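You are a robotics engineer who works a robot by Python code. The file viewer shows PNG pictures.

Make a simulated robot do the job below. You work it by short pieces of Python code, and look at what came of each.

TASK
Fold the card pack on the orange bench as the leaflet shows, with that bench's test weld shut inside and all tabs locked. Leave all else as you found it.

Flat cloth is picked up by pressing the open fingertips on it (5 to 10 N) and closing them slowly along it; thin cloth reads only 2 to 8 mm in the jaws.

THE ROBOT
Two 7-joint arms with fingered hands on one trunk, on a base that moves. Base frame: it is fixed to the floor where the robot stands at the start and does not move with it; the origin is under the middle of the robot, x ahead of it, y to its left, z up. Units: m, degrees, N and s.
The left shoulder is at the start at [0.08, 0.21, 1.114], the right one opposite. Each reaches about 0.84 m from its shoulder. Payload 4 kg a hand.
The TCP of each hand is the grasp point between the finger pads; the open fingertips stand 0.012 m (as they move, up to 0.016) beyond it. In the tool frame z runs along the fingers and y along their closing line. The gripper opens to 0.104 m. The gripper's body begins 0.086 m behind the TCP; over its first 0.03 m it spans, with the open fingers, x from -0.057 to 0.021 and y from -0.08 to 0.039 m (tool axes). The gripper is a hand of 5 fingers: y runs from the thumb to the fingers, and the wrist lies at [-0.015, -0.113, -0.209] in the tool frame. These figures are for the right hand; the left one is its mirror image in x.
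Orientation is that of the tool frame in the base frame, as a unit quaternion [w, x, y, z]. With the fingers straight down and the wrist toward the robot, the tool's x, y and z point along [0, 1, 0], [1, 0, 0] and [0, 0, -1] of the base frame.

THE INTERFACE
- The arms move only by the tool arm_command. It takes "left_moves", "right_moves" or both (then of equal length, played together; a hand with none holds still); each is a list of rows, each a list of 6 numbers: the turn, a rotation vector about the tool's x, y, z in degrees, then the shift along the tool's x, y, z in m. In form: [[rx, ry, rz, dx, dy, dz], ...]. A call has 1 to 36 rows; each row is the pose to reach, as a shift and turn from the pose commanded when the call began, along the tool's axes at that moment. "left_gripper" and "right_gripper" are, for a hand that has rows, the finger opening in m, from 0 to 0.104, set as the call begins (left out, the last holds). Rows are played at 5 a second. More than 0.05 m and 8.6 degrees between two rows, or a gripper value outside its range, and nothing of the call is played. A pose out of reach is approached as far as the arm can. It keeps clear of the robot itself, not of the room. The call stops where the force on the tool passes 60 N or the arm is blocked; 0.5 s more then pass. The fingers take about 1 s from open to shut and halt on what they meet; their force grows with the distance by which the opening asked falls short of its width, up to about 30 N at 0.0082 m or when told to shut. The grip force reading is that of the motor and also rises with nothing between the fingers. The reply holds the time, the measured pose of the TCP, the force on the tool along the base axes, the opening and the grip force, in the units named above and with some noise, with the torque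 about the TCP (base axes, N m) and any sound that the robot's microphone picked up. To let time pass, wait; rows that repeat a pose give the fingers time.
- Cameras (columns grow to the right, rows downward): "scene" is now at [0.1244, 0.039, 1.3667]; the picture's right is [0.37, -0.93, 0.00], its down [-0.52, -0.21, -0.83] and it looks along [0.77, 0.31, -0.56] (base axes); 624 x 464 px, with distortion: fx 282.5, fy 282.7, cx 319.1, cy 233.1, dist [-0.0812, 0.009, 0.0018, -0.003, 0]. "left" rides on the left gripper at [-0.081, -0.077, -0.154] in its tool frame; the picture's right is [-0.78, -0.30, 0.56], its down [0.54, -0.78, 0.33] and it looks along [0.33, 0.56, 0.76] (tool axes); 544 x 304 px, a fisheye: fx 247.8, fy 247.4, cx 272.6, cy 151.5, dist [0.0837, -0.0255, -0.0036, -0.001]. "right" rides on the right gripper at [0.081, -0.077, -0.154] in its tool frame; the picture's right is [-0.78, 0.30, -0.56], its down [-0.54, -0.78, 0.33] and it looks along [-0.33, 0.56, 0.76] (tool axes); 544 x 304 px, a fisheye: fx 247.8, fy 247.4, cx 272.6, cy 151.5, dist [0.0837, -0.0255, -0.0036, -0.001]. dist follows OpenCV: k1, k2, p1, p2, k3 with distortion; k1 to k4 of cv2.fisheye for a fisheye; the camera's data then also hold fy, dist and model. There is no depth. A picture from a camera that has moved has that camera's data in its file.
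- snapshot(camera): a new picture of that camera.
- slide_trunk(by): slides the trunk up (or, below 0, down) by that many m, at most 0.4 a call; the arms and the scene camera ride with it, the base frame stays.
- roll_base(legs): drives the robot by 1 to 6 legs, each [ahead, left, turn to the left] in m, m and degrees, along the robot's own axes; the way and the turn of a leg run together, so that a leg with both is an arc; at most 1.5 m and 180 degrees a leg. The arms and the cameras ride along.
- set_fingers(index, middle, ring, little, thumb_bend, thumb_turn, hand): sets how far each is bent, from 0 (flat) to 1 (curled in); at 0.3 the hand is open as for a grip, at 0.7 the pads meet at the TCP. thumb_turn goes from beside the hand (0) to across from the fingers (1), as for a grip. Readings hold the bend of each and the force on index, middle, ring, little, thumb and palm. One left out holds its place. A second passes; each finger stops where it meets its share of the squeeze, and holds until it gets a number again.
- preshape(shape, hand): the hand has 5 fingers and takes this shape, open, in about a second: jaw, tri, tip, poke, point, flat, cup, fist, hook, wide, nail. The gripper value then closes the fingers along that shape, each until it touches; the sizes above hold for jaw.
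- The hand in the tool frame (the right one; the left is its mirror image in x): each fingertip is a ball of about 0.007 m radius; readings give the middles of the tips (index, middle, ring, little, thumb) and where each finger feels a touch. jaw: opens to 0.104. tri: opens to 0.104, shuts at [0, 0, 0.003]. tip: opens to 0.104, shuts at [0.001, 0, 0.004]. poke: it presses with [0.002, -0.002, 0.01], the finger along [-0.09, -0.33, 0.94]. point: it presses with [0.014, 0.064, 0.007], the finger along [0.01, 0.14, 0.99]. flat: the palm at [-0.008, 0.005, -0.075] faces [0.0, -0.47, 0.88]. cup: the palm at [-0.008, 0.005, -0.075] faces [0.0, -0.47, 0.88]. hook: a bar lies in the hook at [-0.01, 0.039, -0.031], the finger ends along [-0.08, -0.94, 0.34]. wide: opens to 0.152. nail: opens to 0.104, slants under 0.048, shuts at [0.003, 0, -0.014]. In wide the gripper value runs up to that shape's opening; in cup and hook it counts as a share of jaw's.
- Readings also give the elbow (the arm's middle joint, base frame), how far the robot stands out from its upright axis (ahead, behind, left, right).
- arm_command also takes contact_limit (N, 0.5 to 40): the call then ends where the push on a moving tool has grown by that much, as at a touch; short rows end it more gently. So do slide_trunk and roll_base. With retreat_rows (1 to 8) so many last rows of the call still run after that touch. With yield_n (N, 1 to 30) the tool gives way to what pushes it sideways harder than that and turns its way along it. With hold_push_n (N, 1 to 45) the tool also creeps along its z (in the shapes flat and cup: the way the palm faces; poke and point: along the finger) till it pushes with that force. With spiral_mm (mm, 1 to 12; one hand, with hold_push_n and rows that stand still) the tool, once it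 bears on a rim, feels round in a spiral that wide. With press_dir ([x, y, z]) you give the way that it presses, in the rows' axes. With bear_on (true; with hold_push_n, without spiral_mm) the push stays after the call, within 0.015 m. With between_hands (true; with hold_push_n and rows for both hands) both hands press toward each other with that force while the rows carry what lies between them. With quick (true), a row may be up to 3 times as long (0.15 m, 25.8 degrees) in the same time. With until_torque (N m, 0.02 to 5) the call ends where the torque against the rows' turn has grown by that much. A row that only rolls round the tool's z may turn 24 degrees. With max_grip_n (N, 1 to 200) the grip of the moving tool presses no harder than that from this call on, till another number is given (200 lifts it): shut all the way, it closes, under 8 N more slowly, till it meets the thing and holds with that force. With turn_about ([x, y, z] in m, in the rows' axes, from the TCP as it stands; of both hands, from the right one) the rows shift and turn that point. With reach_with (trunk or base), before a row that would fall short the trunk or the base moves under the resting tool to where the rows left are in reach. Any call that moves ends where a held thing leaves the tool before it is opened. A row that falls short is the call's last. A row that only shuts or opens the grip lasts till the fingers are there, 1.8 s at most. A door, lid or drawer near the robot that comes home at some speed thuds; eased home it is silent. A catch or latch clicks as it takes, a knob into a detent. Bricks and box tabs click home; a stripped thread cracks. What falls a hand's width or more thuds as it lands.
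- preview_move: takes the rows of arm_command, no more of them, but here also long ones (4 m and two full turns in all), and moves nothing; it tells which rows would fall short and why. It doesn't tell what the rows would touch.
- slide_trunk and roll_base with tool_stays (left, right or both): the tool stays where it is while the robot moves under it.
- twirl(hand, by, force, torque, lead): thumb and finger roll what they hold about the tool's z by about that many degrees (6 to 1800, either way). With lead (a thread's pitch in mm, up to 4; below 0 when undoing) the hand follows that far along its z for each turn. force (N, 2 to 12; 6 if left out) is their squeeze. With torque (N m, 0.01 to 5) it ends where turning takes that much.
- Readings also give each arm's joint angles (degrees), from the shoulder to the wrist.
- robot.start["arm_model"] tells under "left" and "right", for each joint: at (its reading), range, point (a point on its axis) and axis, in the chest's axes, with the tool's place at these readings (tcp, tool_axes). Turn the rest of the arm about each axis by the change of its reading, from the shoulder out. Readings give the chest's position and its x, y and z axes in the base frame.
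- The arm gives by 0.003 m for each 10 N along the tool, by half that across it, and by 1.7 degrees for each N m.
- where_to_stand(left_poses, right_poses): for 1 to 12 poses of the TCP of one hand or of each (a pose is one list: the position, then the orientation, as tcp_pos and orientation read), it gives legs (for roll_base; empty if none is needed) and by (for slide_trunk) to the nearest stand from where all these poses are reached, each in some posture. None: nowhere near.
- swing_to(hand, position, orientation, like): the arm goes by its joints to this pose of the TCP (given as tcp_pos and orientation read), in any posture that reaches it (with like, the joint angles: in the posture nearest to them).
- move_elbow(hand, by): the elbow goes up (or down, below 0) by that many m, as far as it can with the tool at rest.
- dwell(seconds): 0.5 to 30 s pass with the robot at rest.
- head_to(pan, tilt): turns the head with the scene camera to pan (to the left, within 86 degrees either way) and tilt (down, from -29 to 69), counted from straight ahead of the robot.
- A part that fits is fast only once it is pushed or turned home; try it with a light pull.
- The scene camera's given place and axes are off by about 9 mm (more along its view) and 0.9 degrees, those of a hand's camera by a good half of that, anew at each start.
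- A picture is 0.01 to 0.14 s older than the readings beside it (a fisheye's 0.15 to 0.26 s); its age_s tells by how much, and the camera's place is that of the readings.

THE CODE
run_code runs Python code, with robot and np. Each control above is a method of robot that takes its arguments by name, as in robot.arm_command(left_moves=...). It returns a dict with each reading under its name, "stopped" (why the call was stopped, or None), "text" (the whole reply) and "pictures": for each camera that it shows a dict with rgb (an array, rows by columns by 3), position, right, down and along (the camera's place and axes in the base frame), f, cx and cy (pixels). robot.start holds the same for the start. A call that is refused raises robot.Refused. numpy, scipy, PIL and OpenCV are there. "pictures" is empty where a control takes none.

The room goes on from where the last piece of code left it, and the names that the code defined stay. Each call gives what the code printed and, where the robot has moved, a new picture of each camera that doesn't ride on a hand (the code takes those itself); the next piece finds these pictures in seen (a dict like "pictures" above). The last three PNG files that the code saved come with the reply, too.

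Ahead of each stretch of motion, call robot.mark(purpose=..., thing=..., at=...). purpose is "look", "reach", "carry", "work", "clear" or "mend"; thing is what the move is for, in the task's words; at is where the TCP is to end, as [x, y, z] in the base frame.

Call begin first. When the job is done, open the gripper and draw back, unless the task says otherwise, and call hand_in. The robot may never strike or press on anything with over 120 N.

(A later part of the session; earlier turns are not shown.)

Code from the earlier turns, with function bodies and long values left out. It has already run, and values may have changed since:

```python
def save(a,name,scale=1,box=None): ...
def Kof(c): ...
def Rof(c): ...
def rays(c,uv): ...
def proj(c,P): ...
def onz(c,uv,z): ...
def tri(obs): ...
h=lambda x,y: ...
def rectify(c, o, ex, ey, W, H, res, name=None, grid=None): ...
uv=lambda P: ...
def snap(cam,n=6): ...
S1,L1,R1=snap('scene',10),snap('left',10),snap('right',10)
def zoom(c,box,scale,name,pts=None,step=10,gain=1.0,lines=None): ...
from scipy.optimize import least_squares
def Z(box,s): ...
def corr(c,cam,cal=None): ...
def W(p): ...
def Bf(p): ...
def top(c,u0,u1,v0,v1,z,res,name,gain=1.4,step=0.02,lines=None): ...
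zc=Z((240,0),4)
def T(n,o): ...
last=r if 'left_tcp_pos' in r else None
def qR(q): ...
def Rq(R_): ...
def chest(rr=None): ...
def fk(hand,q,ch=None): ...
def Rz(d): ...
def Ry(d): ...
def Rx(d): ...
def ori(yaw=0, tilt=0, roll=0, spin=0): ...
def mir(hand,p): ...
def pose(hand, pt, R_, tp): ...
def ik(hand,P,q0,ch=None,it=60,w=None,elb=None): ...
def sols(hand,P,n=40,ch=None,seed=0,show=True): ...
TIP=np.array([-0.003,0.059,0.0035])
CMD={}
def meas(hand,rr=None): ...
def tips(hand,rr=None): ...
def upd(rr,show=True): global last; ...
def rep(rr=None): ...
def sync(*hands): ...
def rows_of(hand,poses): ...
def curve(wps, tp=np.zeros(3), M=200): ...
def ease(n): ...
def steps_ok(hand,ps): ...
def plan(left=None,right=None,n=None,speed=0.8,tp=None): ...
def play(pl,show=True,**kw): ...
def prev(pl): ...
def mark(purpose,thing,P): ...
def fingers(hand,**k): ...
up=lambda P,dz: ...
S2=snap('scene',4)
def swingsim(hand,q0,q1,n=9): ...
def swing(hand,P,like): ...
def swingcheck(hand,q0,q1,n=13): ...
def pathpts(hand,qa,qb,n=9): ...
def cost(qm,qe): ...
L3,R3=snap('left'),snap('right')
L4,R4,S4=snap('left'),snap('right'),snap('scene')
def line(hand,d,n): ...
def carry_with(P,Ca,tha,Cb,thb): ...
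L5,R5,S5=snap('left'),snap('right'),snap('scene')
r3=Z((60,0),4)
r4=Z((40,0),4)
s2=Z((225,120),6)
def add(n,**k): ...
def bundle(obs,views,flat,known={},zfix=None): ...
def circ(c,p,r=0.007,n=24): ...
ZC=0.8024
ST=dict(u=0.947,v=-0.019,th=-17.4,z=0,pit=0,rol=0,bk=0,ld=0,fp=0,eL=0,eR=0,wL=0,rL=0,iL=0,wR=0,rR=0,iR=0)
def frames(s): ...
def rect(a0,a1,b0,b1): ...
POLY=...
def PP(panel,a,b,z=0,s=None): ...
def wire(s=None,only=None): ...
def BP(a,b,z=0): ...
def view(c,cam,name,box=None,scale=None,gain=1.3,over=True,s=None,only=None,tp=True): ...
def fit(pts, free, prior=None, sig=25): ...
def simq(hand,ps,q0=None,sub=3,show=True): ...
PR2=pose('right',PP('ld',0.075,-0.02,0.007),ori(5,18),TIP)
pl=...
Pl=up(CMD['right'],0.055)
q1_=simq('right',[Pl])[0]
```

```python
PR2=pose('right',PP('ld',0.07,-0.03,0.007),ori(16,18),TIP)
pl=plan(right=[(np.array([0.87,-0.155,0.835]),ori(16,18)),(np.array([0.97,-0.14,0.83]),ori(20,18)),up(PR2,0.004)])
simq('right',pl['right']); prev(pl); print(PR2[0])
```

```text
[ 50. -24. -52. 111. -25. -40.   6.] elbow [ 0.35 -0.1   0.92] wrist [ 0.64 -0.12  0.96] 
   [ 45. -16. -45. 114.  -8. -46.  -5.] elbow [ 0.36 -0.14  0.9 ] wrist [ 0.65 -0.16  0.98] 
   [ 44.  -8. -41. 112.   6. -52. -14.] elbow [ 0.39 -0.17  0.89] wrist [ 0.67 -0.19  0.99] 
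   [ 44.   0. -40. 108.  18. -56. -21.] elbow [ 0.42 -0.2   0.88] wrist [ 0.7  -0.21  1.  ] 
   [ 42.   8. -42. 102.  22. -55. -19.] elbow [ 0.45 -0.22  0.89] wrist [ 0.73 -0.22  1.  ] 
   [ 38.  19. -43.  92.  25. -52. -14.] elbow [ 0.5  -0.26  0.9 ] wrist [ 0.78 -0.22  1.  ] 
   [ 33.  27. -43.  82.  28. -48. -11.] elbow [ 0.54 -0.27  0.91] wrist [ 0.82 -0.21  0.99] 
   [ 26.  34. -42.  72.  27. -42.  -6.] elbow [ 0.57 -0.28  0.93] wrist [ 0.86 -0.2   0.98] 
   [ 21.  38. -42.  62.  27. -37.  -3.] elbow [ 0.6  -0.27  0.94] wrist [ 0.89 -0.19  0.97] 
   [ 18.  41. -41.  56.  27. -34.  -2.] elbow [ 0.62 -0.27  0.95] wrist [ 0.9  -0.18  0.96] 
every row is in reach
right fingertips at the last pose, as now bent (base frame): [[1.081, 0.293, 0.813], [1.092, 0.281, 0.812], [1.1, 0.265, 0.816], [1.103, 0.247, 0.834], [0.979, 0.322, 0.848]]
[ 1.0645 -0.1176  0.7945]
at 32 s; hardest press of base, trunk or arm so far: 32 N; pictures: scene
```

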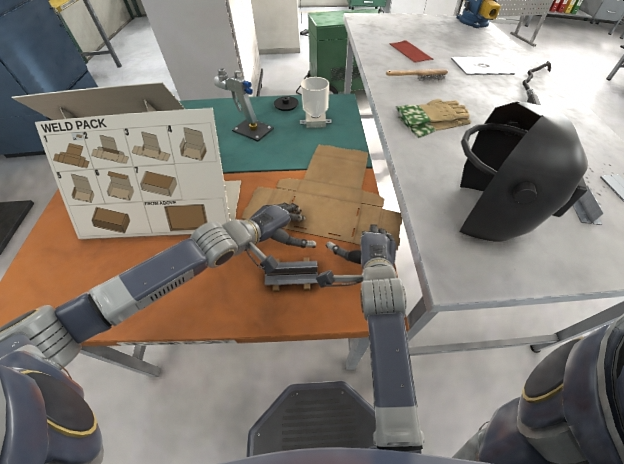

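```python
pl=plan(right=[(CMD['right'][0]+[0.002,-0.002,0.012],CMD['right'][1]),(np.array([0.87,-0.155,0.832]),ori(16,18)),(np.array([0.97,-0.14,0.83]),ori(20,18)),up(PR2,0.004)])
mark('mend','card pack',PR2)
play(pl); print(tips('right'))
```

```text
t 34.9 stopped: None
  > left_touch: [[-0.006, 0.0571, 0.0087], [0.01, 0.0614, 0.0104], -, -, -]
  > right joints allow a turn about the tool's z of: [100.0, -60.0]
  > the right forearm leant on something, up to 29 N
  > hardest press of base, trunk or arm so far: 32 N
  > stops so far: 1
left [0.8908 0.0738 0.793 ] err [-2.1  1.4  0.3] 0.3deg F [ 0.5 -0.6  1. ] ff [0.3, 1.4, 0.0, 0.0, 0.0, 0.0] q [52, 51, -104, 90, 34, -24, 19] elb [0.57 0.42 1.  ]
right [ 1.0635 -0.1182  0.7985] err [-1.  -0.5  0. ] 0.2deg F [-0.2  0.3 -0.1] ff [0.0, 0.0, 0.0, 0.0, 0.0, 0.1] q [19, 41, -43, 57, 28, -35, -1] elb [ 0.61 -0.27  0.95]
[[ 1.1168 -0.0964  0.8139]
 [ 1.1227 -0.1124  0.8126]
 [ 1.125  -0.1295  0.8168]
 [ 1.1221 -0.1473  0.8347]
 [ 1.0316 -0.0333  0.8489]]
at 35 s; hardest press of base, trunk or arm so far: 32 N; pictures: scene
```

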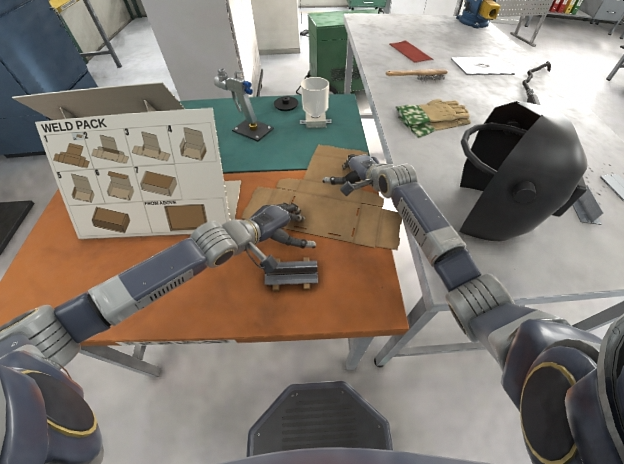

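```python
piv=np.array([0.94,0.04]); s_=up(CMD['right'],-0.0045)
ps=[s_]*3+[carry_with(s_,piv,0,piv,-11.5*t) for t in ease(6)]
simq('right',ps[-1:])
mark('work','card pack',ps[-1])
play({'right':ps},hold_push_n=4,press_dir=[0,-0.309,0.951])
print(tips('right'))
S6=snap('scene'); ST.update(u=0.934,v=-0.02,th=-28.5); z6=view(S6,'scene','a.png')
```

```text
[ 20.  32. -39.  67.   5. -40.  18.] elbow [ 0.57 -0.26  0.92] wrist [ 0.86 -0.17  0.96] 
t 37.2 stopped: None
  > left_touch: [[-0.0062, 0.0575, 0.009], [0.0108, 0.0609, 0.0096], -, -, -]
  > right_touch: [[0.0064, 0.0584, 0.0087], [-0.0118, 0.0646, 0.01], -, -, -]
  > right joints allow a turn about the tool's z of: [110.0, -100.0]
  > hardest press of base, trunk or arm so far: 32 N
  > stops so far: 1
left [0.8907 0.074  0.7931] err [-2.1  1.6  0.4] 0.3deg F [-0.8 -0.9  1.8] ff [0.2, 1.5, 0.0, 0.1, 0.2, 0.1] q [52, 51, -104, 90, 34, -24, 19] elb [0.57 0.42 1.  ]
right [ 1.0291 -0.1397  0.7927] err [-1.5 -0.4 -1.3] 0.8deg F [1.4 1.6 3. ] ff [0.7, 2.6, 0.1, 0.0, 0.0, 0.1] q [20, 31, -37, 68, 5, -39, 16] elb [ 0.57 -0.25  0.92]
[[ 1.0863 -0.1286  0.8095]
 [ 1.0896 -0.1447  0.81  ]
 [ 1.0869 -0.1627  0.8118]
 [ 1.0804 -0.1797  0.8295]
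 [ 1.0133 -0.0505  0.8433]]
at 37 s; hardest press of base, trunk or arm so far: 32 N; pictures: scene, a.png
```

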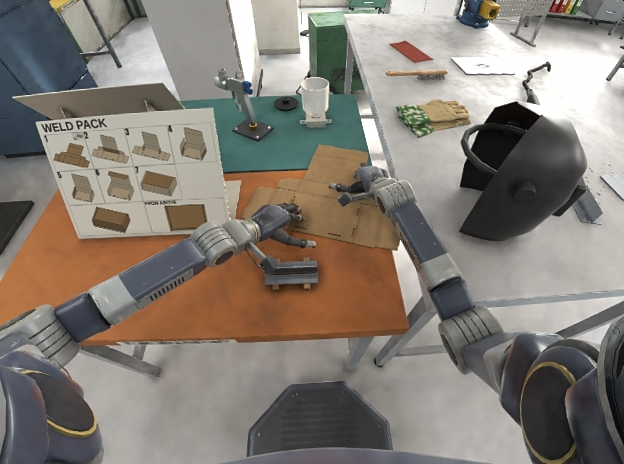

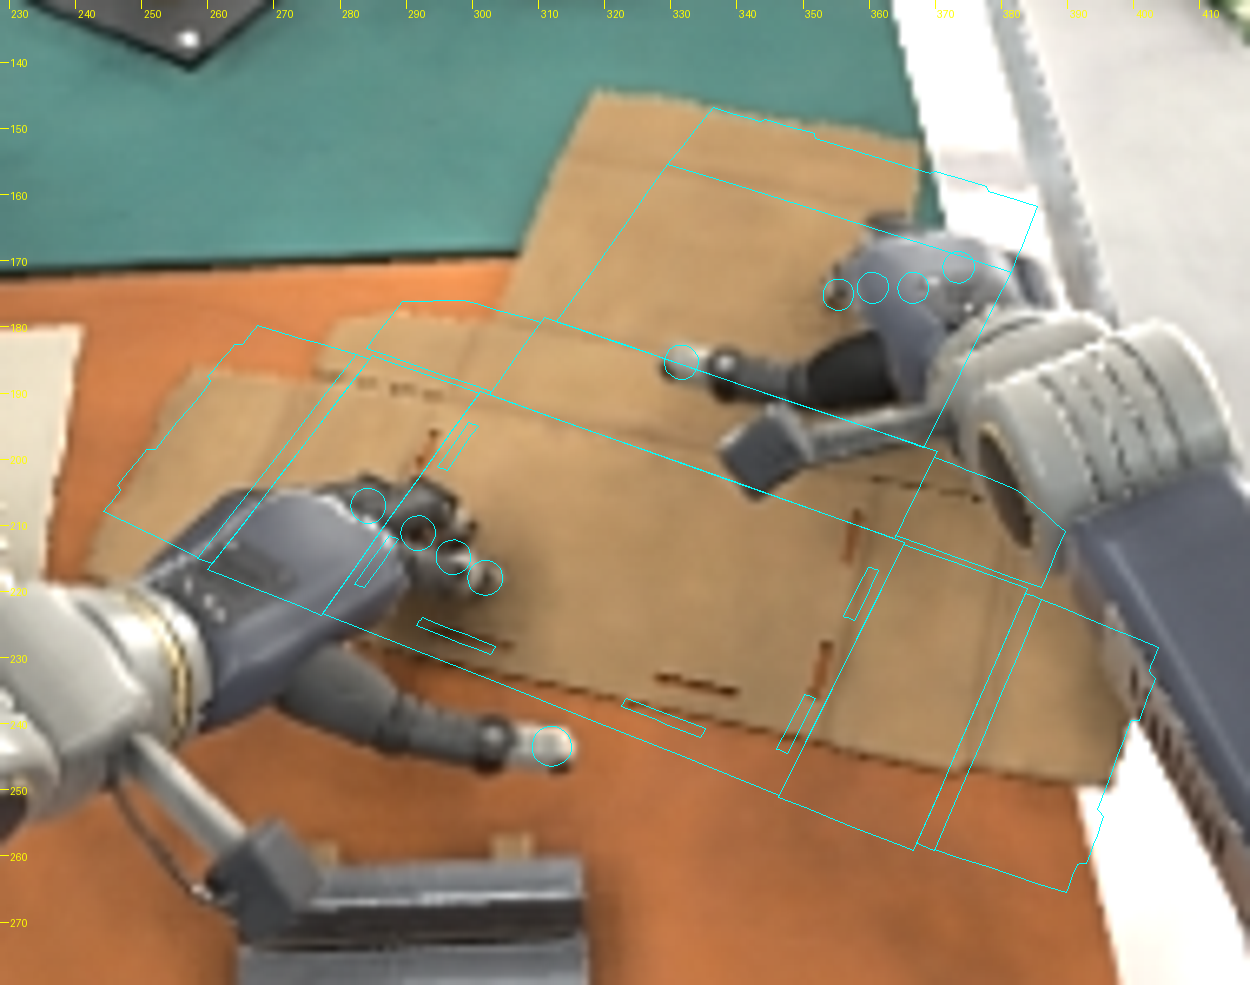

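```python
print(last['text'])
fit([(S6,'scene',z6(697,684),'base',-.0545,-.045),(S6,'scene',z6(823,668),'base',-.035,-.092),(S6,'scene',z6(852,535),'base',.035,-.092),(S6,'scene',z6(593,90),'fp',.05,.085),(S6,'scene',z6(919,141),'fp',.05,-.085),(S6,'scene',z6(427,452),'base',.035,.092)],['u','v','th'])
R6=snap('right'); view(R6,'right','a.png',box=(60,0,420,304))
L6=snap('left'); view(L6,'left','b.png',box=(150,0,430,150),over=False)
```

```text
time: 37.2
left_tcp_pos: [0.8117, 0.3742, 0.7931]
left_orientation: [0.134, 0.805, 0.571, 0.095]
left_ft_force: [-0.4, -1.1, 1.8]
left_torque: [0.0, -0.13, 0.02]
left_grip_width: 0.0966
left_grasp_force: 0.7
left_shape: fingers
left_bend: [0.3, 0.3, 0.3, 0.3, 0.78, 0.23]
left_finger forces: [0.2, 1.5, 0.0, 0.1, 0.2, 0.1]
left_fingertips: [[-0.0063, 0.0589, 0.0028], [0.0105, 0.0595, 0.0026], [0.0278, 0.0598, -0.0012], [0.044, 0.0555, -0.0184], [-0.0901, 0.0081, -0.0498]]
left_touch: [[-0.0062, 0.0575, 0.009], [0.0108, 0.0609, 0.0096], -, -, -]
left_joint angles: [51.8, 51.0, -103.9, 89.9, 34.3, -24.3, 18.6]
left_elbow: [0.3908, 0.5934, 0.9998]
right_tcp_pos: [1.0148, 0.2207, 0.7927]
right_orientation: [0.086, 0.531, 0.831, 0.138]
right_ft_force: [0.8, 2.0, 3.0]
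right_torque: [0.08, -0.19, 0.04]
right_grip_width: 0.096
right_grasp_force: 1.7
right_shape: fingers
right_bend: [0.29, 0.28, 0.3, 0.3, 0.78, 0.24]
right_finger forces: [0.7, 2.6, 0.1, 0.0, 0.0, 0.1]
right_fingertips: [[0.0062, 0.0603, 0.0027], [-0.0101, 0.0623, 0.0028], [-0.0278, 0.0589, -0.0003], [-0.0441, 0.0571, -0.0197], [0.0904, 0.0084, -0.0502]]
right_touch: [[0.0064, 0.0584, 0.0087], [-0.0118, 0.0646, 0.01], -, -, -]
right_joint angles: [19.6, 30.8, -37.4, 68.2, 5.0, -38.7, 16.2]
right_elbow: [0.6201, -0.0438, 0.9183]
right joints allow a turn about the tool's z of: [110.0, -100.0]
trunk travel left (down, up): [-0.559, 0.281]
robot x, y, heading: [0.3336, 0.1367, 20.0]
stands out: [0.742, 0.27, 0.483, 0.332]
chest position: [0.3349, 0.1396, 1.1845]
chest axes: [[0.9394, 0.3427, -0.0022], [-0.3427, 0.9394, -0.0004], [0.0019, 0.0011, 1.0]]
head pan, tilt: [-3.1, 54.1]
hardest press of base, trunk or arm so far: 32 N
stops so far: 1
{'u': 0.9451, 'v': -0.02, 'th': -16.9} res [-0.2 -0.1  0.1 -0.   0.2 -0.2 -0.5 -0.2  0.6  0.2 -0.2  0.2]
at 37 s; hardest press of base, trunk or arm so far: 32 N; pictures: a.png, b.png
```

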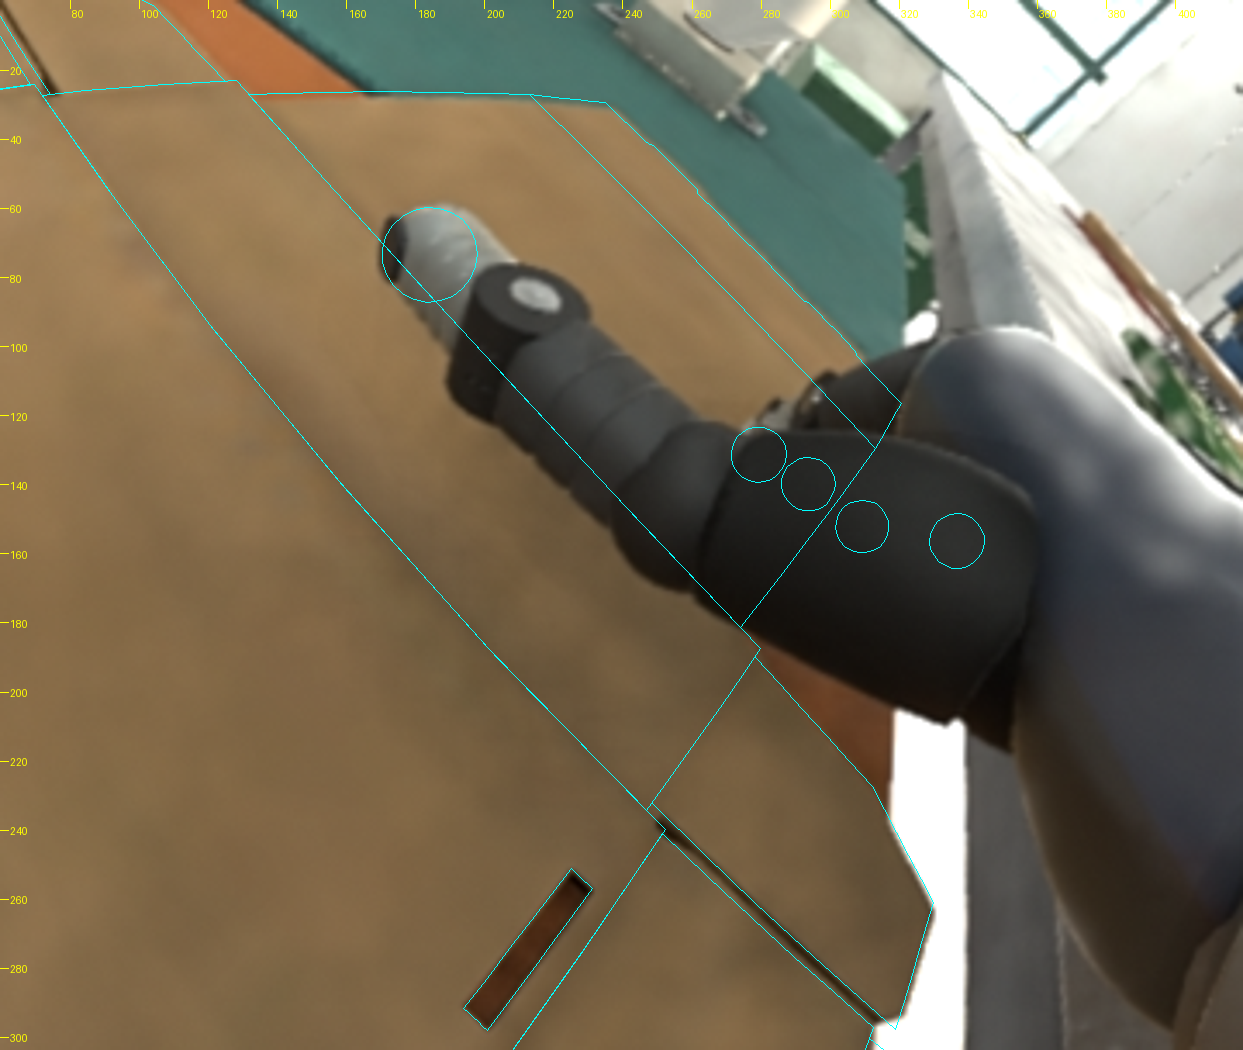

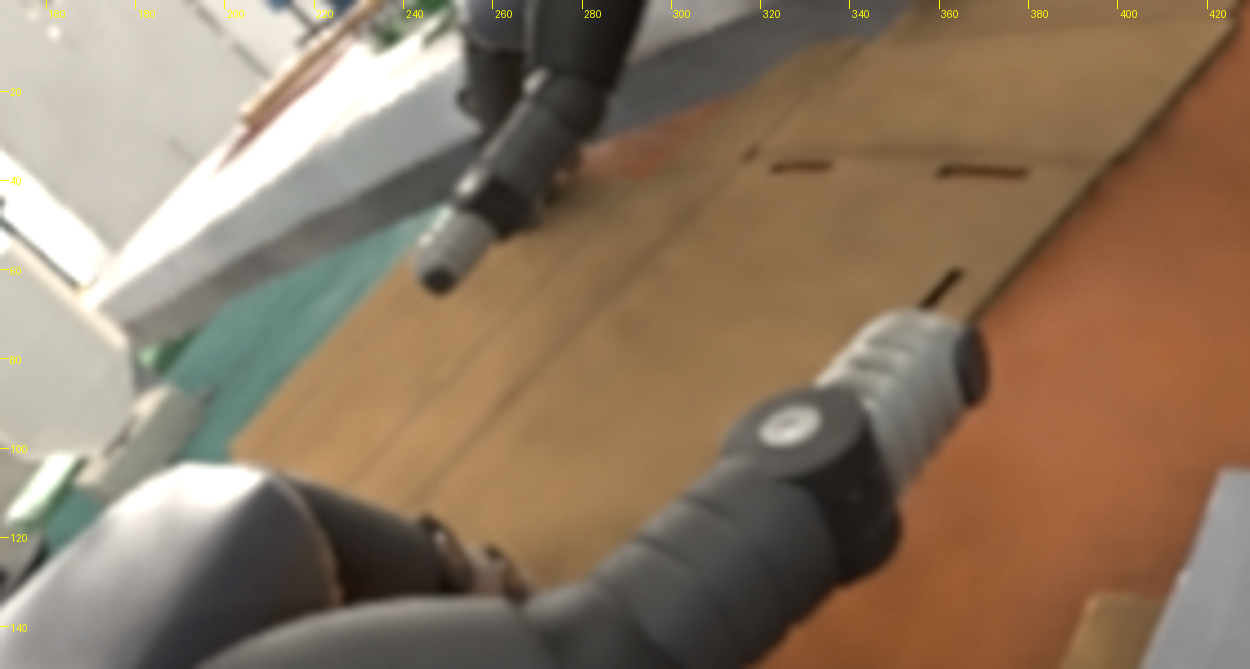

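```python
def vz_line(c,cam,px):
    cc=corr(c,cam); o=Bf(cc['position']); d=Bf(rays(cc,px)[0]); return o,d
r6=Z((60,0),1243/360); l6=Z((150,0),1250/280)
E={'low':[(R6,'right',r6(967,900)),(R3,'right',r3(945,950)),(R4,'right',r4(1105,1070)),(S2,'scene',s2(1090,575)),(R1,'right',zc(375,380))],
'mid':[(R6,'right',r6(1065,900)),(R3,'right',r3(1048,950)),(R4,'right',r4(1148,1070)),(L6,'left',l6(300,215)),(L6,'left',l6(640,60))]}
for k,v in E.items():
    A=[];b=[]
    for c,cam,px in v:
        o,d=vz_line(c,cam,px); n=np.array([d[2],-d[1]]); n/=np.linalg.norm(n); A.append(n); b.append(n@o[1:]); print(k,cam,o.round(3),'v at z=.77,.80,.815:',[round(o[1]+d[1]*(z-o[2])/d[2],4) for z in(.77,.80,.815)])
    print(np.linalg.lstsq(np.array(A),np.array(b),rcond=None)[0])
zoom(R6,(270,150,440,304),6,'a.png',gain=2)
print(PP('iR',0.061,-0.0495))
```

```text
low right [ 0.903 -0.076  0.913] v at z=.77,.80,.815: [np.float64(-0.2509), np.float64(-0.2142), np.float64(-0.1958)]
low right [ 0.836 -0.106  1.001] v at z=.77,.80,.815: [np.float64(-0.2577), np.float64(-0.2379), np.float64(-0.2281)]
low right [ 0.836 -0.109  0.94 ] v at z=.77,.80,.815: [np.float64(-0.2552), np.float64(-0.2294), np.float64(-0.2165)]
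low scene [0.464 0.012 1.395] v at z=.77,.80,.815: [np.float64(-0.2634), np.float64(-0.2502), np.float64(-0.2436)]
low right [0.743 0.032 1.16 ] v at z=.77,.80,.815: [np.float64(-0.2626), np.float64(-0.2399), np.float64(-0.2285)]
[-0.2701  0.7546]
mid right [ 0.903 -0.076  0.913] v at z=.77,.80,.815: [np.float64(-0.303), np.float64(-0.2553), np.float64(-0.2314)]
mid right [ 0.836 -0.106  1.001] v at z=.77,.80,.815: [np.float64(-0.3039), np.float64(-0.2782), np.float64(-0.2653)]
mid right [ 0.836 -0.109  0.94 ] v at z=.77,.80,.815: [np.float64(-0.2702), np.float64(-0.2417), np.float64(-0.2275)]
mid left [0.744 0.09  0.915] v at z=.77,.80,.815: [np.float64(-0.3787), np.float64(-0.2821), np.float64(-0.2338)]
mid left [0.744 0.09  0.915] v at z=.77,.80,.815: [np.float64(-0.3473), np.float64(-0.2572), np.float64(-0.2121)]
[-0.2582  0.802 ]
[ 0.943  -0.2372  0.8024]
at 37 s; hardest press of base, trunk or arm so far: 32 N; pictures: a.png
```

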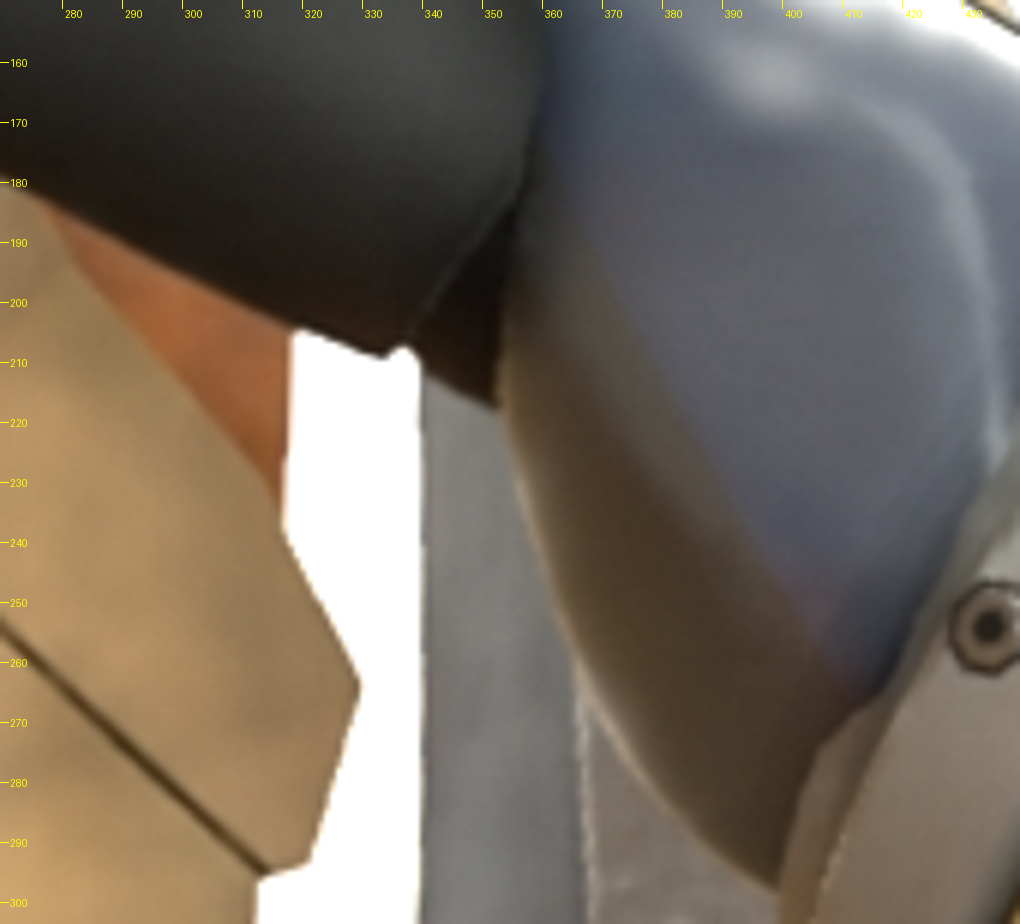

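```python
upd(robot.move_elbow(hand='right',by=0.07)); 
MID=np.array([-0.0107,0.0592,0.0046])
sync('right')
A=pose('right',[1.045,-0.160,0.8085],ori(12,18),MID); B=pose('right',[1.029,-0.160,0.8085],ori(12,18),MID); C_=pose('right',[0.993,-0.171,0.8085],ori(8,18),MID)
pl=plan(right=[A,B,C_],n=10,tp=MID)
simq('right',pl['right'][1::2])
mark('work','card pack',C_)
play(pl,hold_push_n=3,press_dir=[0,-0.309,0.951])
S7=snap('scene'); ST.update(u=0.938,v=-0.02,th=-27); z7=view(S7,'scene','a.png'); print(tips('right'))
```

```text
t 38.7 stopped: None
  > left_touch: [-, [0.0099, 0.0605, 0.0103], -, -, -]
  > right_touch: [[0.0061, 0.0579, 0.0079], [-0.0105, 0.0647, 0.0099], -, -, -]
  > hardest press of base, trunk or arm so far: 32 N
  > stops so far: 1
left [0.8906 0.0739 0.793 ] err [-2.2  1.5  0.3] 0.3deg F [-0.9 -1.5  0.7] ff [0.3, 1.1, 0.0, 0.0, 0.0, 0.0] q [52, 51, -104, 90, 34, -24, 19] elb [0.57 0.42 1.  ]
right [ 1.0288 -0.1397  0.7925] err [-0.3  0.  -0.2] 0.3deg F [0.6 0.5 3.9] ff [0.7, 3.1, 0.0, 0.0, 0.0, 0.1] q [36, 49, -82, 68, 8, -36, 51] elb [ 0.61 -0.34  0.98]
   [ 41.  49. -85.  72.  13. -35.  46.] elbow [ 0.6  -0.36  0.98] wrist [ 0.84 -0.19  0.96] 
   [ 48.  50. -90.  77.  18. -33.  41.] elbow [ 0.58 -0.38  0.99] wrist [ 0.83 -0.21  0.96] 
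   [ 53.  49. -93.  82.  17. -33.  40.] elbow [ 0.56 -0.39  0.99] wrist [ 0.81 -0.21  0.96] 
   [ 58.  44. -94.  87.  11. -37.  41.] elbow [ 0.54 -0.38  0.97] wrist [ 0.78 -0.21  0.96] 
   [ 61.  42. -96.  90.   9. -39.  42.] elbow [ 0.52 -0.38  0.96] wrist [ 0.77 -0.21  0.96] 
t 41.2 stopped: None
  > left_touch: [-, [0.0102, 0.0617, 0.0106], -, -, -]
  > right_touch: [[0.0074, 0.0594, 0.0062], [-0.0082, 0.0562, 0.0072], -, -, -]
  > right joints allow a turn about the tool's z of: [170.0, -330.0]
  > hardest press of base, trunk or arm so far: 32 N
  > stops so far: 1
left [0.8906 0.0735 0.7931] err [-2.2  1.1  0.4] 0.3deg F [-0.4  0.8  1.4] ff [0.3, 1.5, 0.1, 0.1, 0.0, 0.0] q [52, 51, -104, 90, 34, -24, 19] elb [0.57 0.42 1.  ]
right [ 0.9343 -0.1686  0.7919] err [-0.1 -0.2 -2.7] 0.6deg F [ 0.8 -0.3  2.2] ff [1.6, 0.8, 0.0, 0.0, 0.1, 0.1] q [61, 41, -95, 90, 9, -40, 40] elb [ 0.52 -0.38  0.96]
[[ 0.9916 -0.1539  0.8088]
 [ 0.9941 -0.1722  0.8056]
 [ 0.9936 -0.1886  0.8098]
 [ 0.9883 -0.2058  0.8278]
 [ 0.9151 -0.08    0.8424]]
at 41 s; hardest press of base, trunk or arm so far: 32 N; pictures: scene, a.png
```

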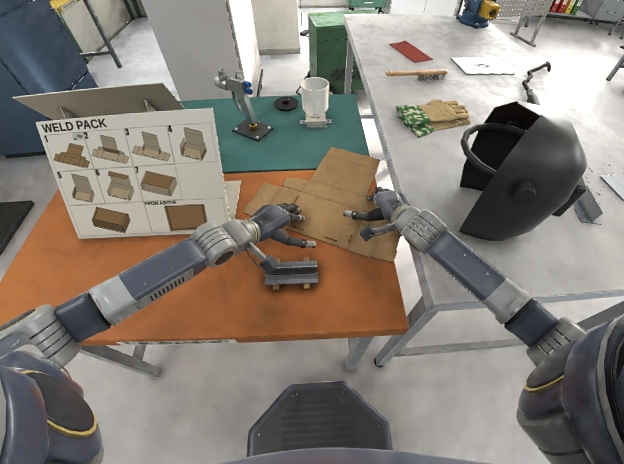

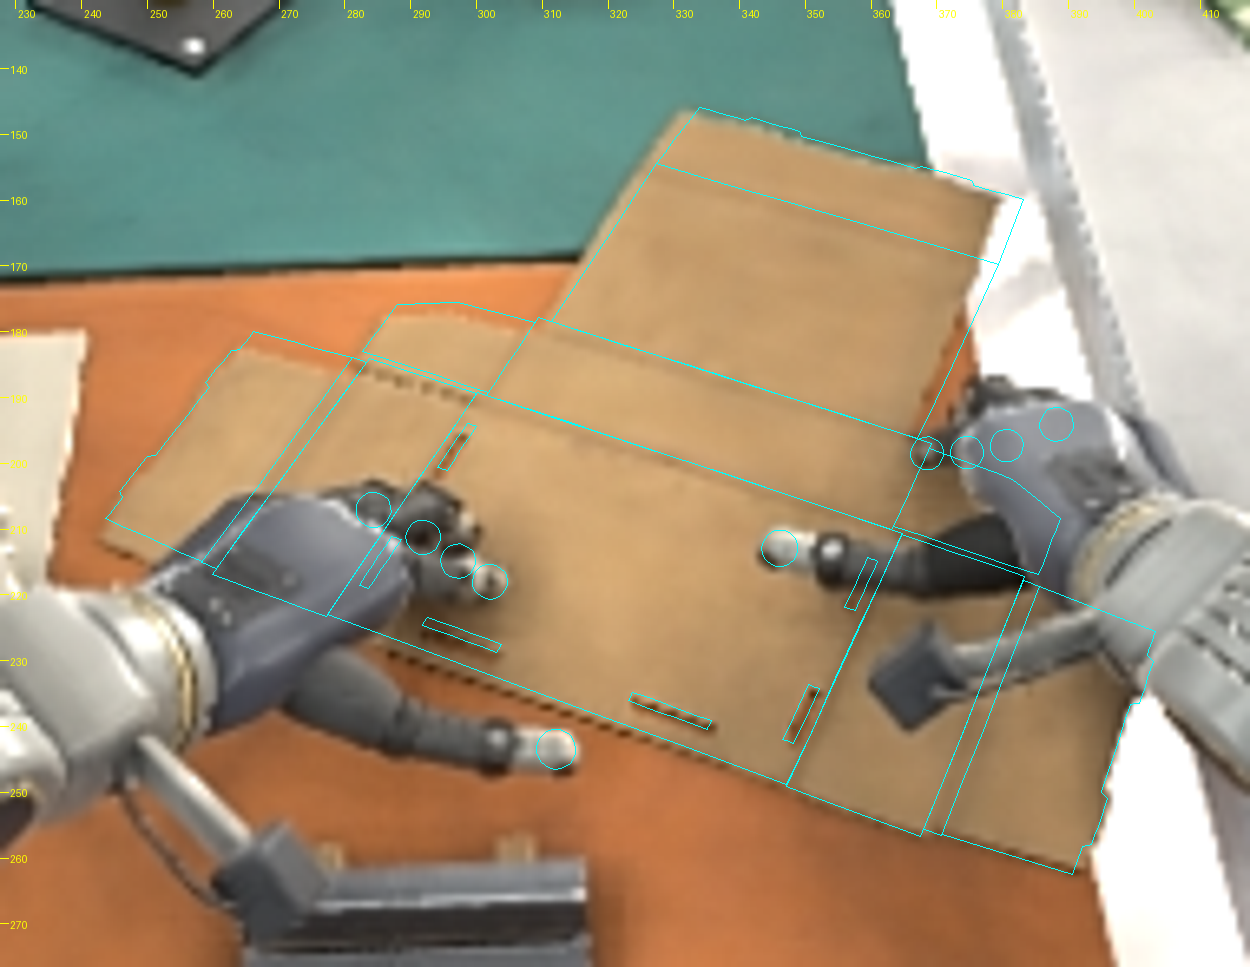

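```python
R7=snap('right')
fit([(S7,'scene',z7(669,711),'base',-.0545,-.045),(S7,'scene',z7(803,711),'base',-.035,-.092),(S7,'scene',z7(857,583),'base',.035,-.092),(S7,'scene',z7(681,112),'fp',.05,.085),(S7,'scene',z7(1001,198),'fp',.05,-.085),(S7,'scene',z7(449,455),'base',.035,.092)],['u','v','th'])
print(PP('fp',.05,-.085),PP('ld',.122,-.0877),PP('iR',.061,-.0495),PP('iL',-.061,.0495))
view(R7,'right','a.png',box=(40,0,400,304))
top(corr(S7,'scene'),0.95,1.25,-0.3,0.0,ZC,0.0003,'b.png',1.1,0.01,lines=wire())
```

```text
{'u': 0.9361, 'v': -0.0181, 'th': -25.4} res [ 0.2  0.4 -0.2  0.4  0.  -0.1 -0.3 -0.5  0.5 -0.5 -0.2 -0.2]
[ 1.1645 -0.2203  0.8024] [ 1.1182 -0.2014  0.8024] [ 0.902  -0.2326  0.8024] [0.9702 0.1965 0.8024]
at 41 s; hardest press of base, trunk or arm so far: 32 N; pictures: a.png, b.png
```

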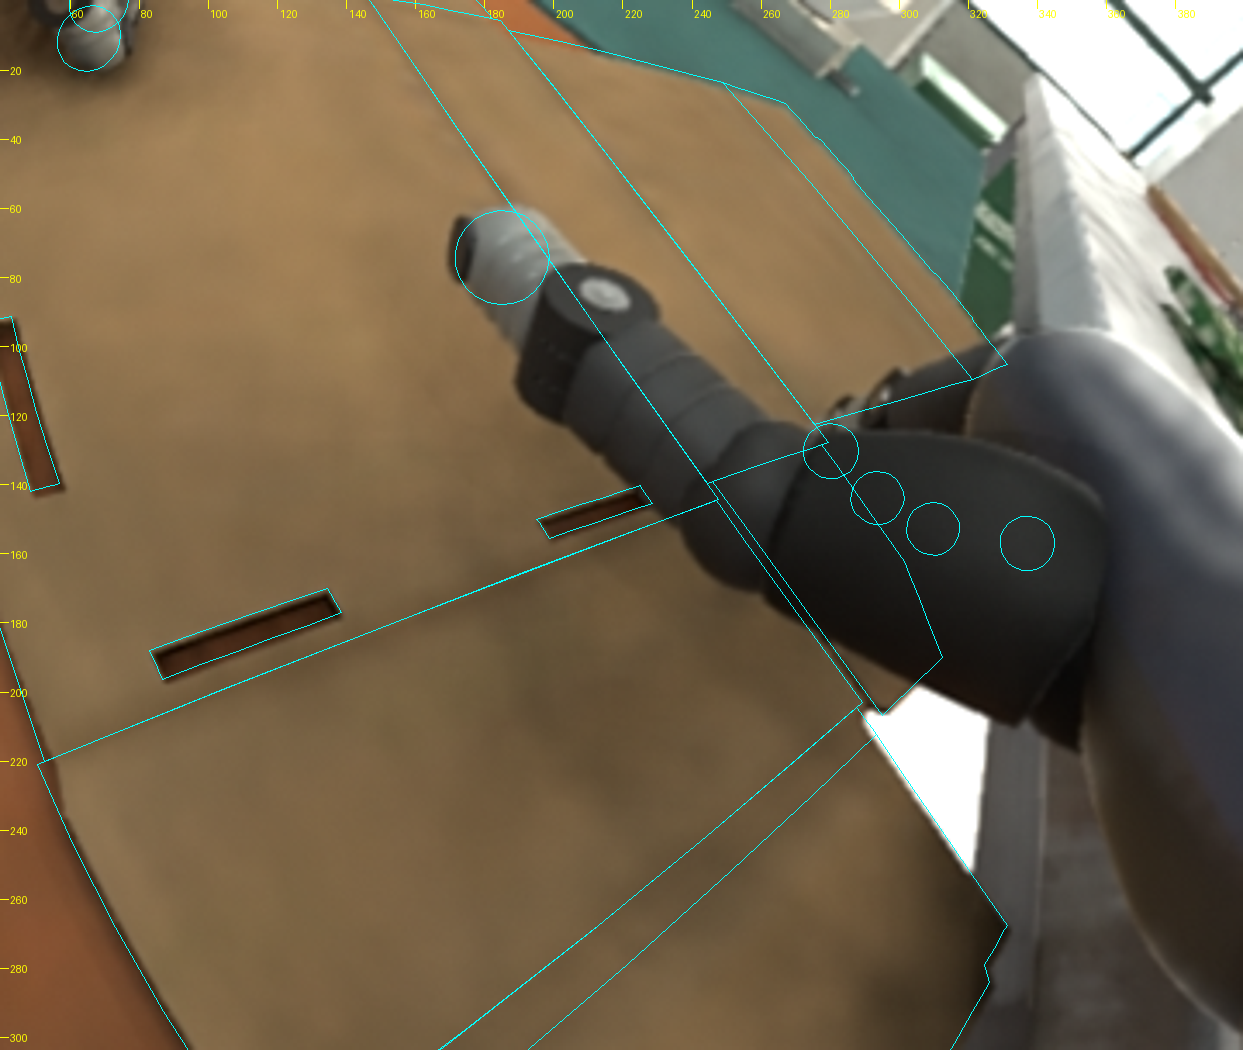

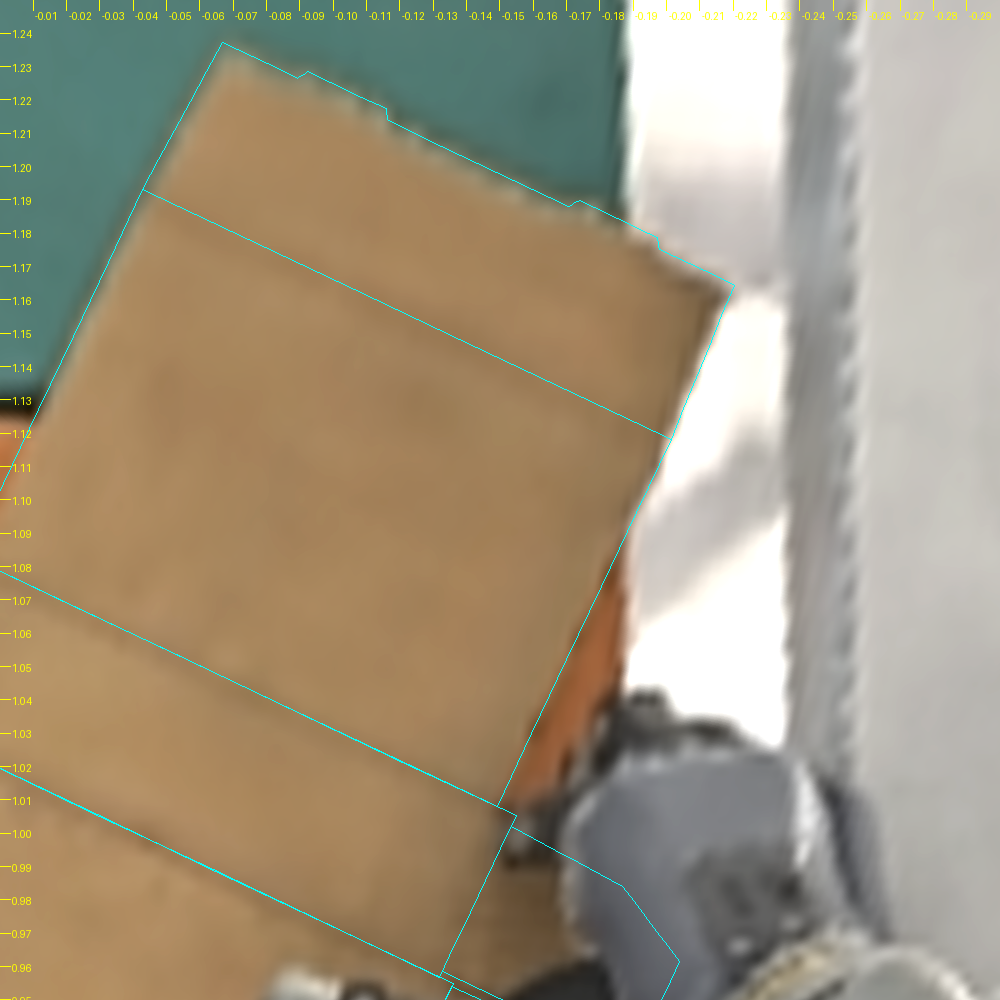

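```python
def bear(hand,N,n=4):
    sync(hand); d=(CMD[hand][1].T@np.array([0,0,-1.])).round(3).tolist()
    return play({hand:[CMD[hand]]*n},hold_push_n=N,press_dir=d,bear_on=True)
mark('work','card pack',meas('left'))
bear('left',8)
sync('right')
TH=np.array([0,-0.02,0.0045])
P1=pose('right',[1.03,-0.20,0.85],ori(10,30),TH)
pl=plan(right=[(CMD['right'][0]+[0.006,0,0.015],CMD['right'][1]),P1]); simq('right',pl['right'][-1:])
mark('reach','card pack lid',P1)
play(pl)
fingers('right',index=0.03,middle=0.03,ring=0.03,little=0.03,thumb_bend=0.6,thumb_turn=0.97)
R8=snap('right'); save(np.clip(R8['rgb']*1.5,0,255),'a.png',2.2); print(tips('right'))
```

```text
t 42.2 stopped: None
  > left_mean force: [-1.34, 0.24, 4.7]
  > left_touch: [[-0.0063, 0.0577, 0.0082], [0.0094, 0.0631, 0.0102], -, -, -]
  > right_mean force: [0.71, 0.7, 2.75]
  > right_touch: [[0.0061, 0.0592, 0.0072], [-0.0089, 0.0554, 0.006], -, -, -]
  > left joints allow a turn about the tool's z of: [310.0, -190.0]
  > hardest press of base, trunk or arm so far: 32 N
  > stops so far: 1
left [0.8901 0.0749 0.7917] err [-0.5  1.3 -1.4] 0.8deg F [-1.4  0.9  6.2] ff [1.1, 5.0, 0.0, 0.1, 0.0, 0.0] q [52, 50, -104, 89, 34, -23, 18] elb [0.57 0.42 1.  ]
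right [ 0.9339 -0.1684  0.792 ] err [-0.3  0.2  0.1] 0.2deg F [1.3 0.6 3.3] ff [2.2, 1.0, 0.0, 0.1, 0.1, 0.0] q [61, 41, -95, 90, 9, -39, 40] elb [ 0.52 -0.38  0.96]
   [ 49.  52. -83.  74.  17. -24.  38.] elbow [ 0.58 -0.39  1.  ] wrist [ 0.85 -0.25  0.99] 
t 44.3 stopped: None
  > left_touch: [[-0.0058, 0.058, 0.0076], [0.0111, 0.0637, 0.011], -, -, -]
  > right joints allow a turn about the tool's z of: [170.0, -120.0]
  > hardest press of base, trunk or arm so far: 32 N
  > stops so far: 1
left [0.8916 0.0749 0.7904] err [ 1.5 -0.  -1.3] 0.2deg F [-0.7  0.7  7.7] ff [1.6, 5.7, 0.1, 0.0, 0.1, 0.0] q [52, 50, -104, 89, 34, -23, 18] elb [0.57 0.42 1.  ]
right [ 1.0456 -0.1999  0.8652] err [ 0.8 -2.5  1.3] 0.5deg F [-1.  -0.3 -0.7] ff [0.1, 0.0, 0.0, 0.0, 0.0, 0.0] q [50, 53, -84, 74, 19, -23, 38] elb [ 0.58 -0.39  1.  ]
right bend [0.15, 0.03, 0.03, 0.02, 0.39, 0.34] tips [[0.0095, 0.0778, -0.0067], [-0.0111, 0.1024, -0.015], [-0.033, 0.0941, -0.0212], [-0.0517, 0.0733, -0.0334], [0.0654, -0.0177, -0.0169]]
[[ 1.1076 -0.1781  0.9083]
 [ 1.1283 -0.1953  0.9276]
 [ 1.1222 -0.2187  0.9288]
 [ 1.1018 -0.2414  0.929 ]
 [ 1.0109 -0.1388  0.87  ]]
at 46 s; hardest press of base, trunk or arm so far: 32 N; pictures: scene, a.png
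```

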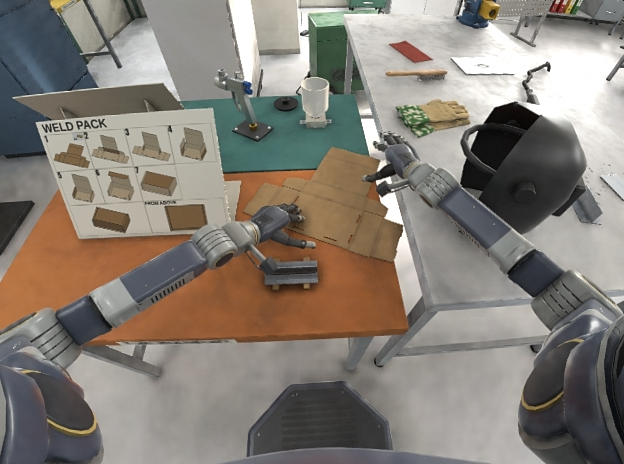

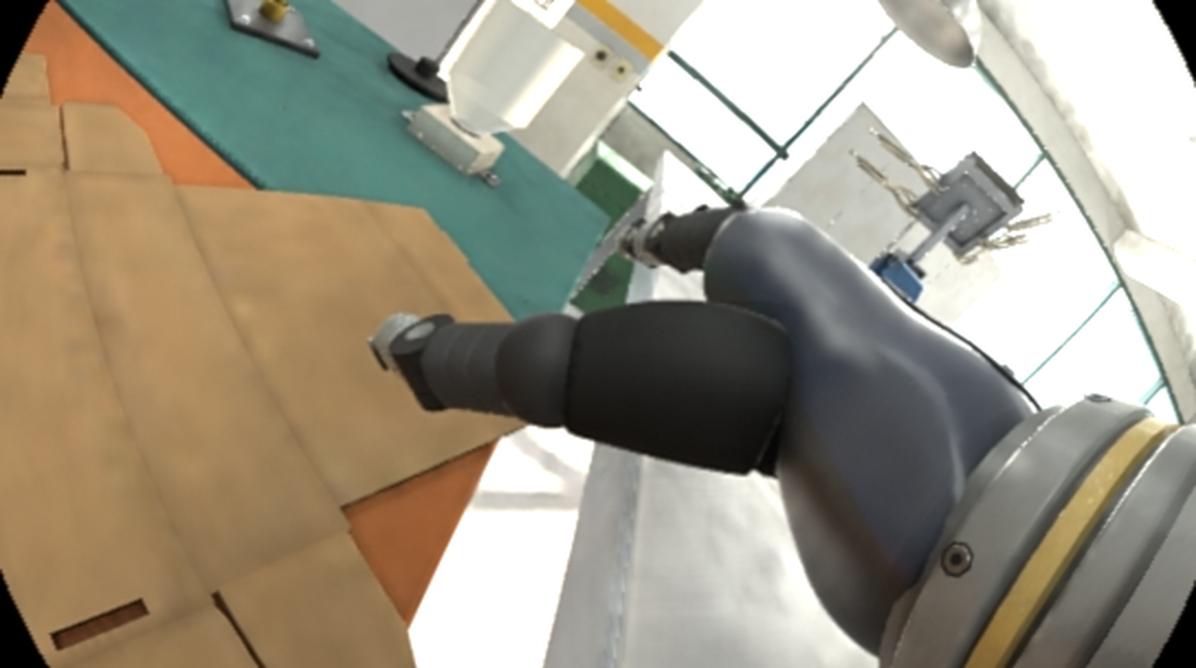

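```python
upd(robot.dwell(seconds=0.5),False); print(last['time'],last['right_bend'],last['right_fingertips'])
```

```text
46.1 [0.11, 0.03, 0.03, 0.0, 0.38, 0.36] [[0.0102, 0.0824, -0.01], [-0.0111, 0.1024, -0.015], [-0.033, 0.0941, -0.0212], [-0.0529, 0.0764, -0.0362], [0.0634, -0.0189, -0.0148]]
at 46 s; hardest press of base, trunk or arm so far: 32 N; pictures: scene
```

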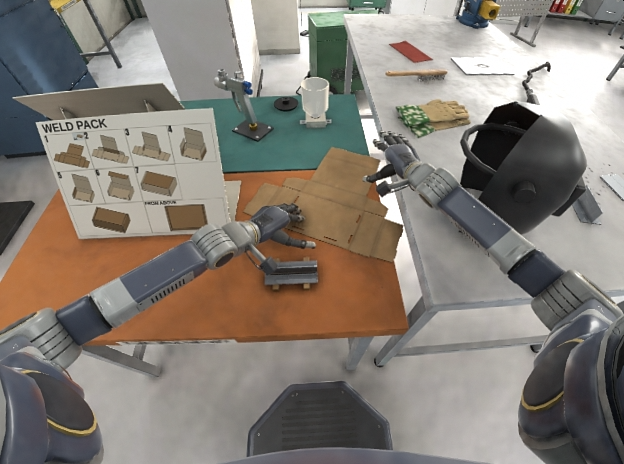

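```python
fingers('right',thumb_bend=0.6,thumb_turn=0.97,index=0.03)
print(last['right_finger forces'],last['right_grasp_force'])
R8=snap('right',2); save(np.clip(R8['rgb']*1.5,0,255),'a.png',2.2); print(tips('right'))
```

```text
right bend [0.02, 0.03, 0.03, 0.02, 0.4, 0.41] tips [[0.0115, 0.0925, -0.02], [-0.0111, 0.1024, -0.015], [-0.033, 0.0941, -0.0212], [-0.053, 0.0753, -0.0342], [0.0591, -0.0206, -0.0116]]
[0.0, 0.0, 0.1, 0.0, 0.1, 0.0] 0.0
[[ 1.1133 -0.175   0.9273]
 [ 1.1282 -0.1952  0.9278]
 [ 1.1221 -0.2186  0.929 ]
 [ 1.1033 -0.2424  0.9309]
 [ 1.0121 -0.145   0.8642]]
at 47 s; hardest press of base, trunk or arm so far: 32 N; pictures: scene, a.png
```

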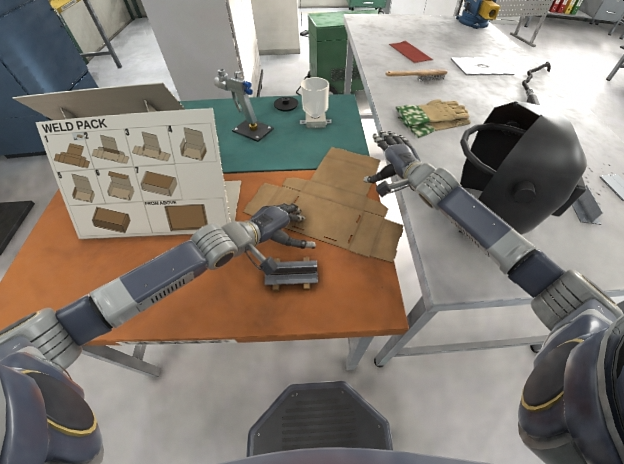

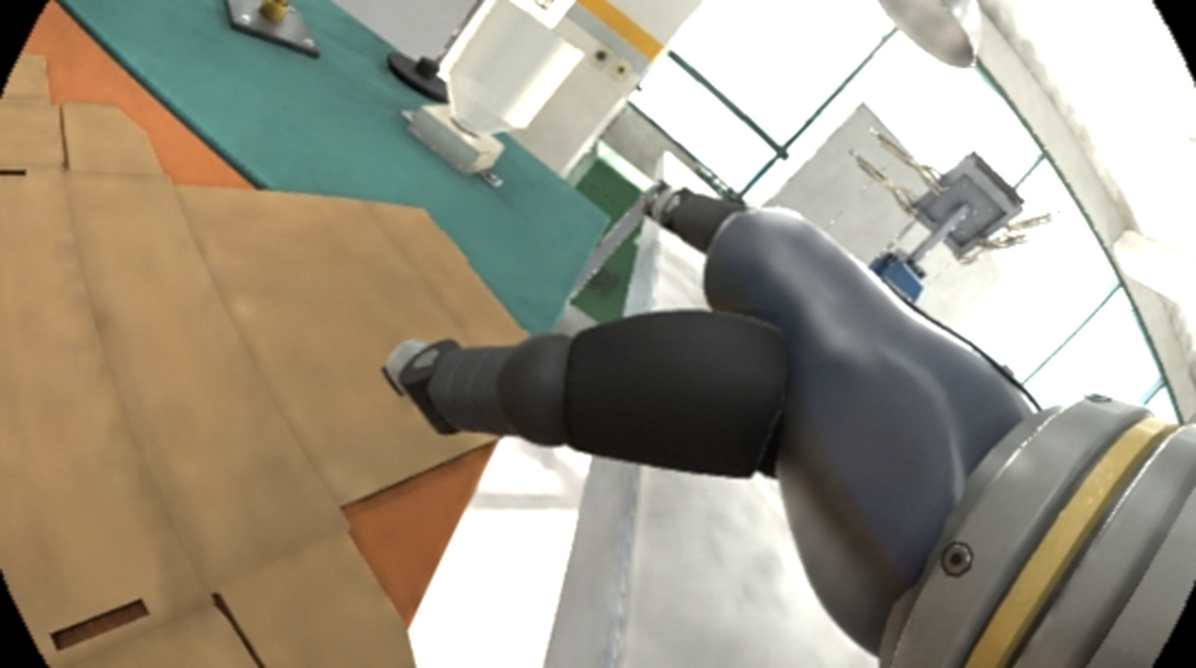

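```python
fingers('right',thumb_bend=0.6,thumb_turn=0.97)
print(last['right_finger forces'],last['right_grasp_force'],last['time'])
R8=snap('right',2); save(np.clip(R8['rgb']*1.5,0,255),'a.png',2.2); print(tips('right'))
```

```text
right bend [0.02, 0.03, 0.03, 0.02, 0.4, 0.45] tips [[0.0115, 0.0925, -0.02], [-0.0111, 0.1024, -0.015], [-0.033, 0.0941, -0.0212], [-0.053, 0.0753, -0.0342], [0.0539, -0.021, -0.0082]]
[0.0, 0.1, 0.1, 0.0, 0.0, 0.0] 0.0 48.7
[[ 1.1133 -0.1751  0.9272]
 [ 1.1283 -0.1954  0.9277]
 [ 1.1221 -0.2188  0.9289]
 [ 1.1033 -0.2425  0.9308]
 [ 1.0144 -0.15    0.8609]]
at 49 s; hardest press of base, trunk or arm so far: 32 N; pictures: scene, a.png
```

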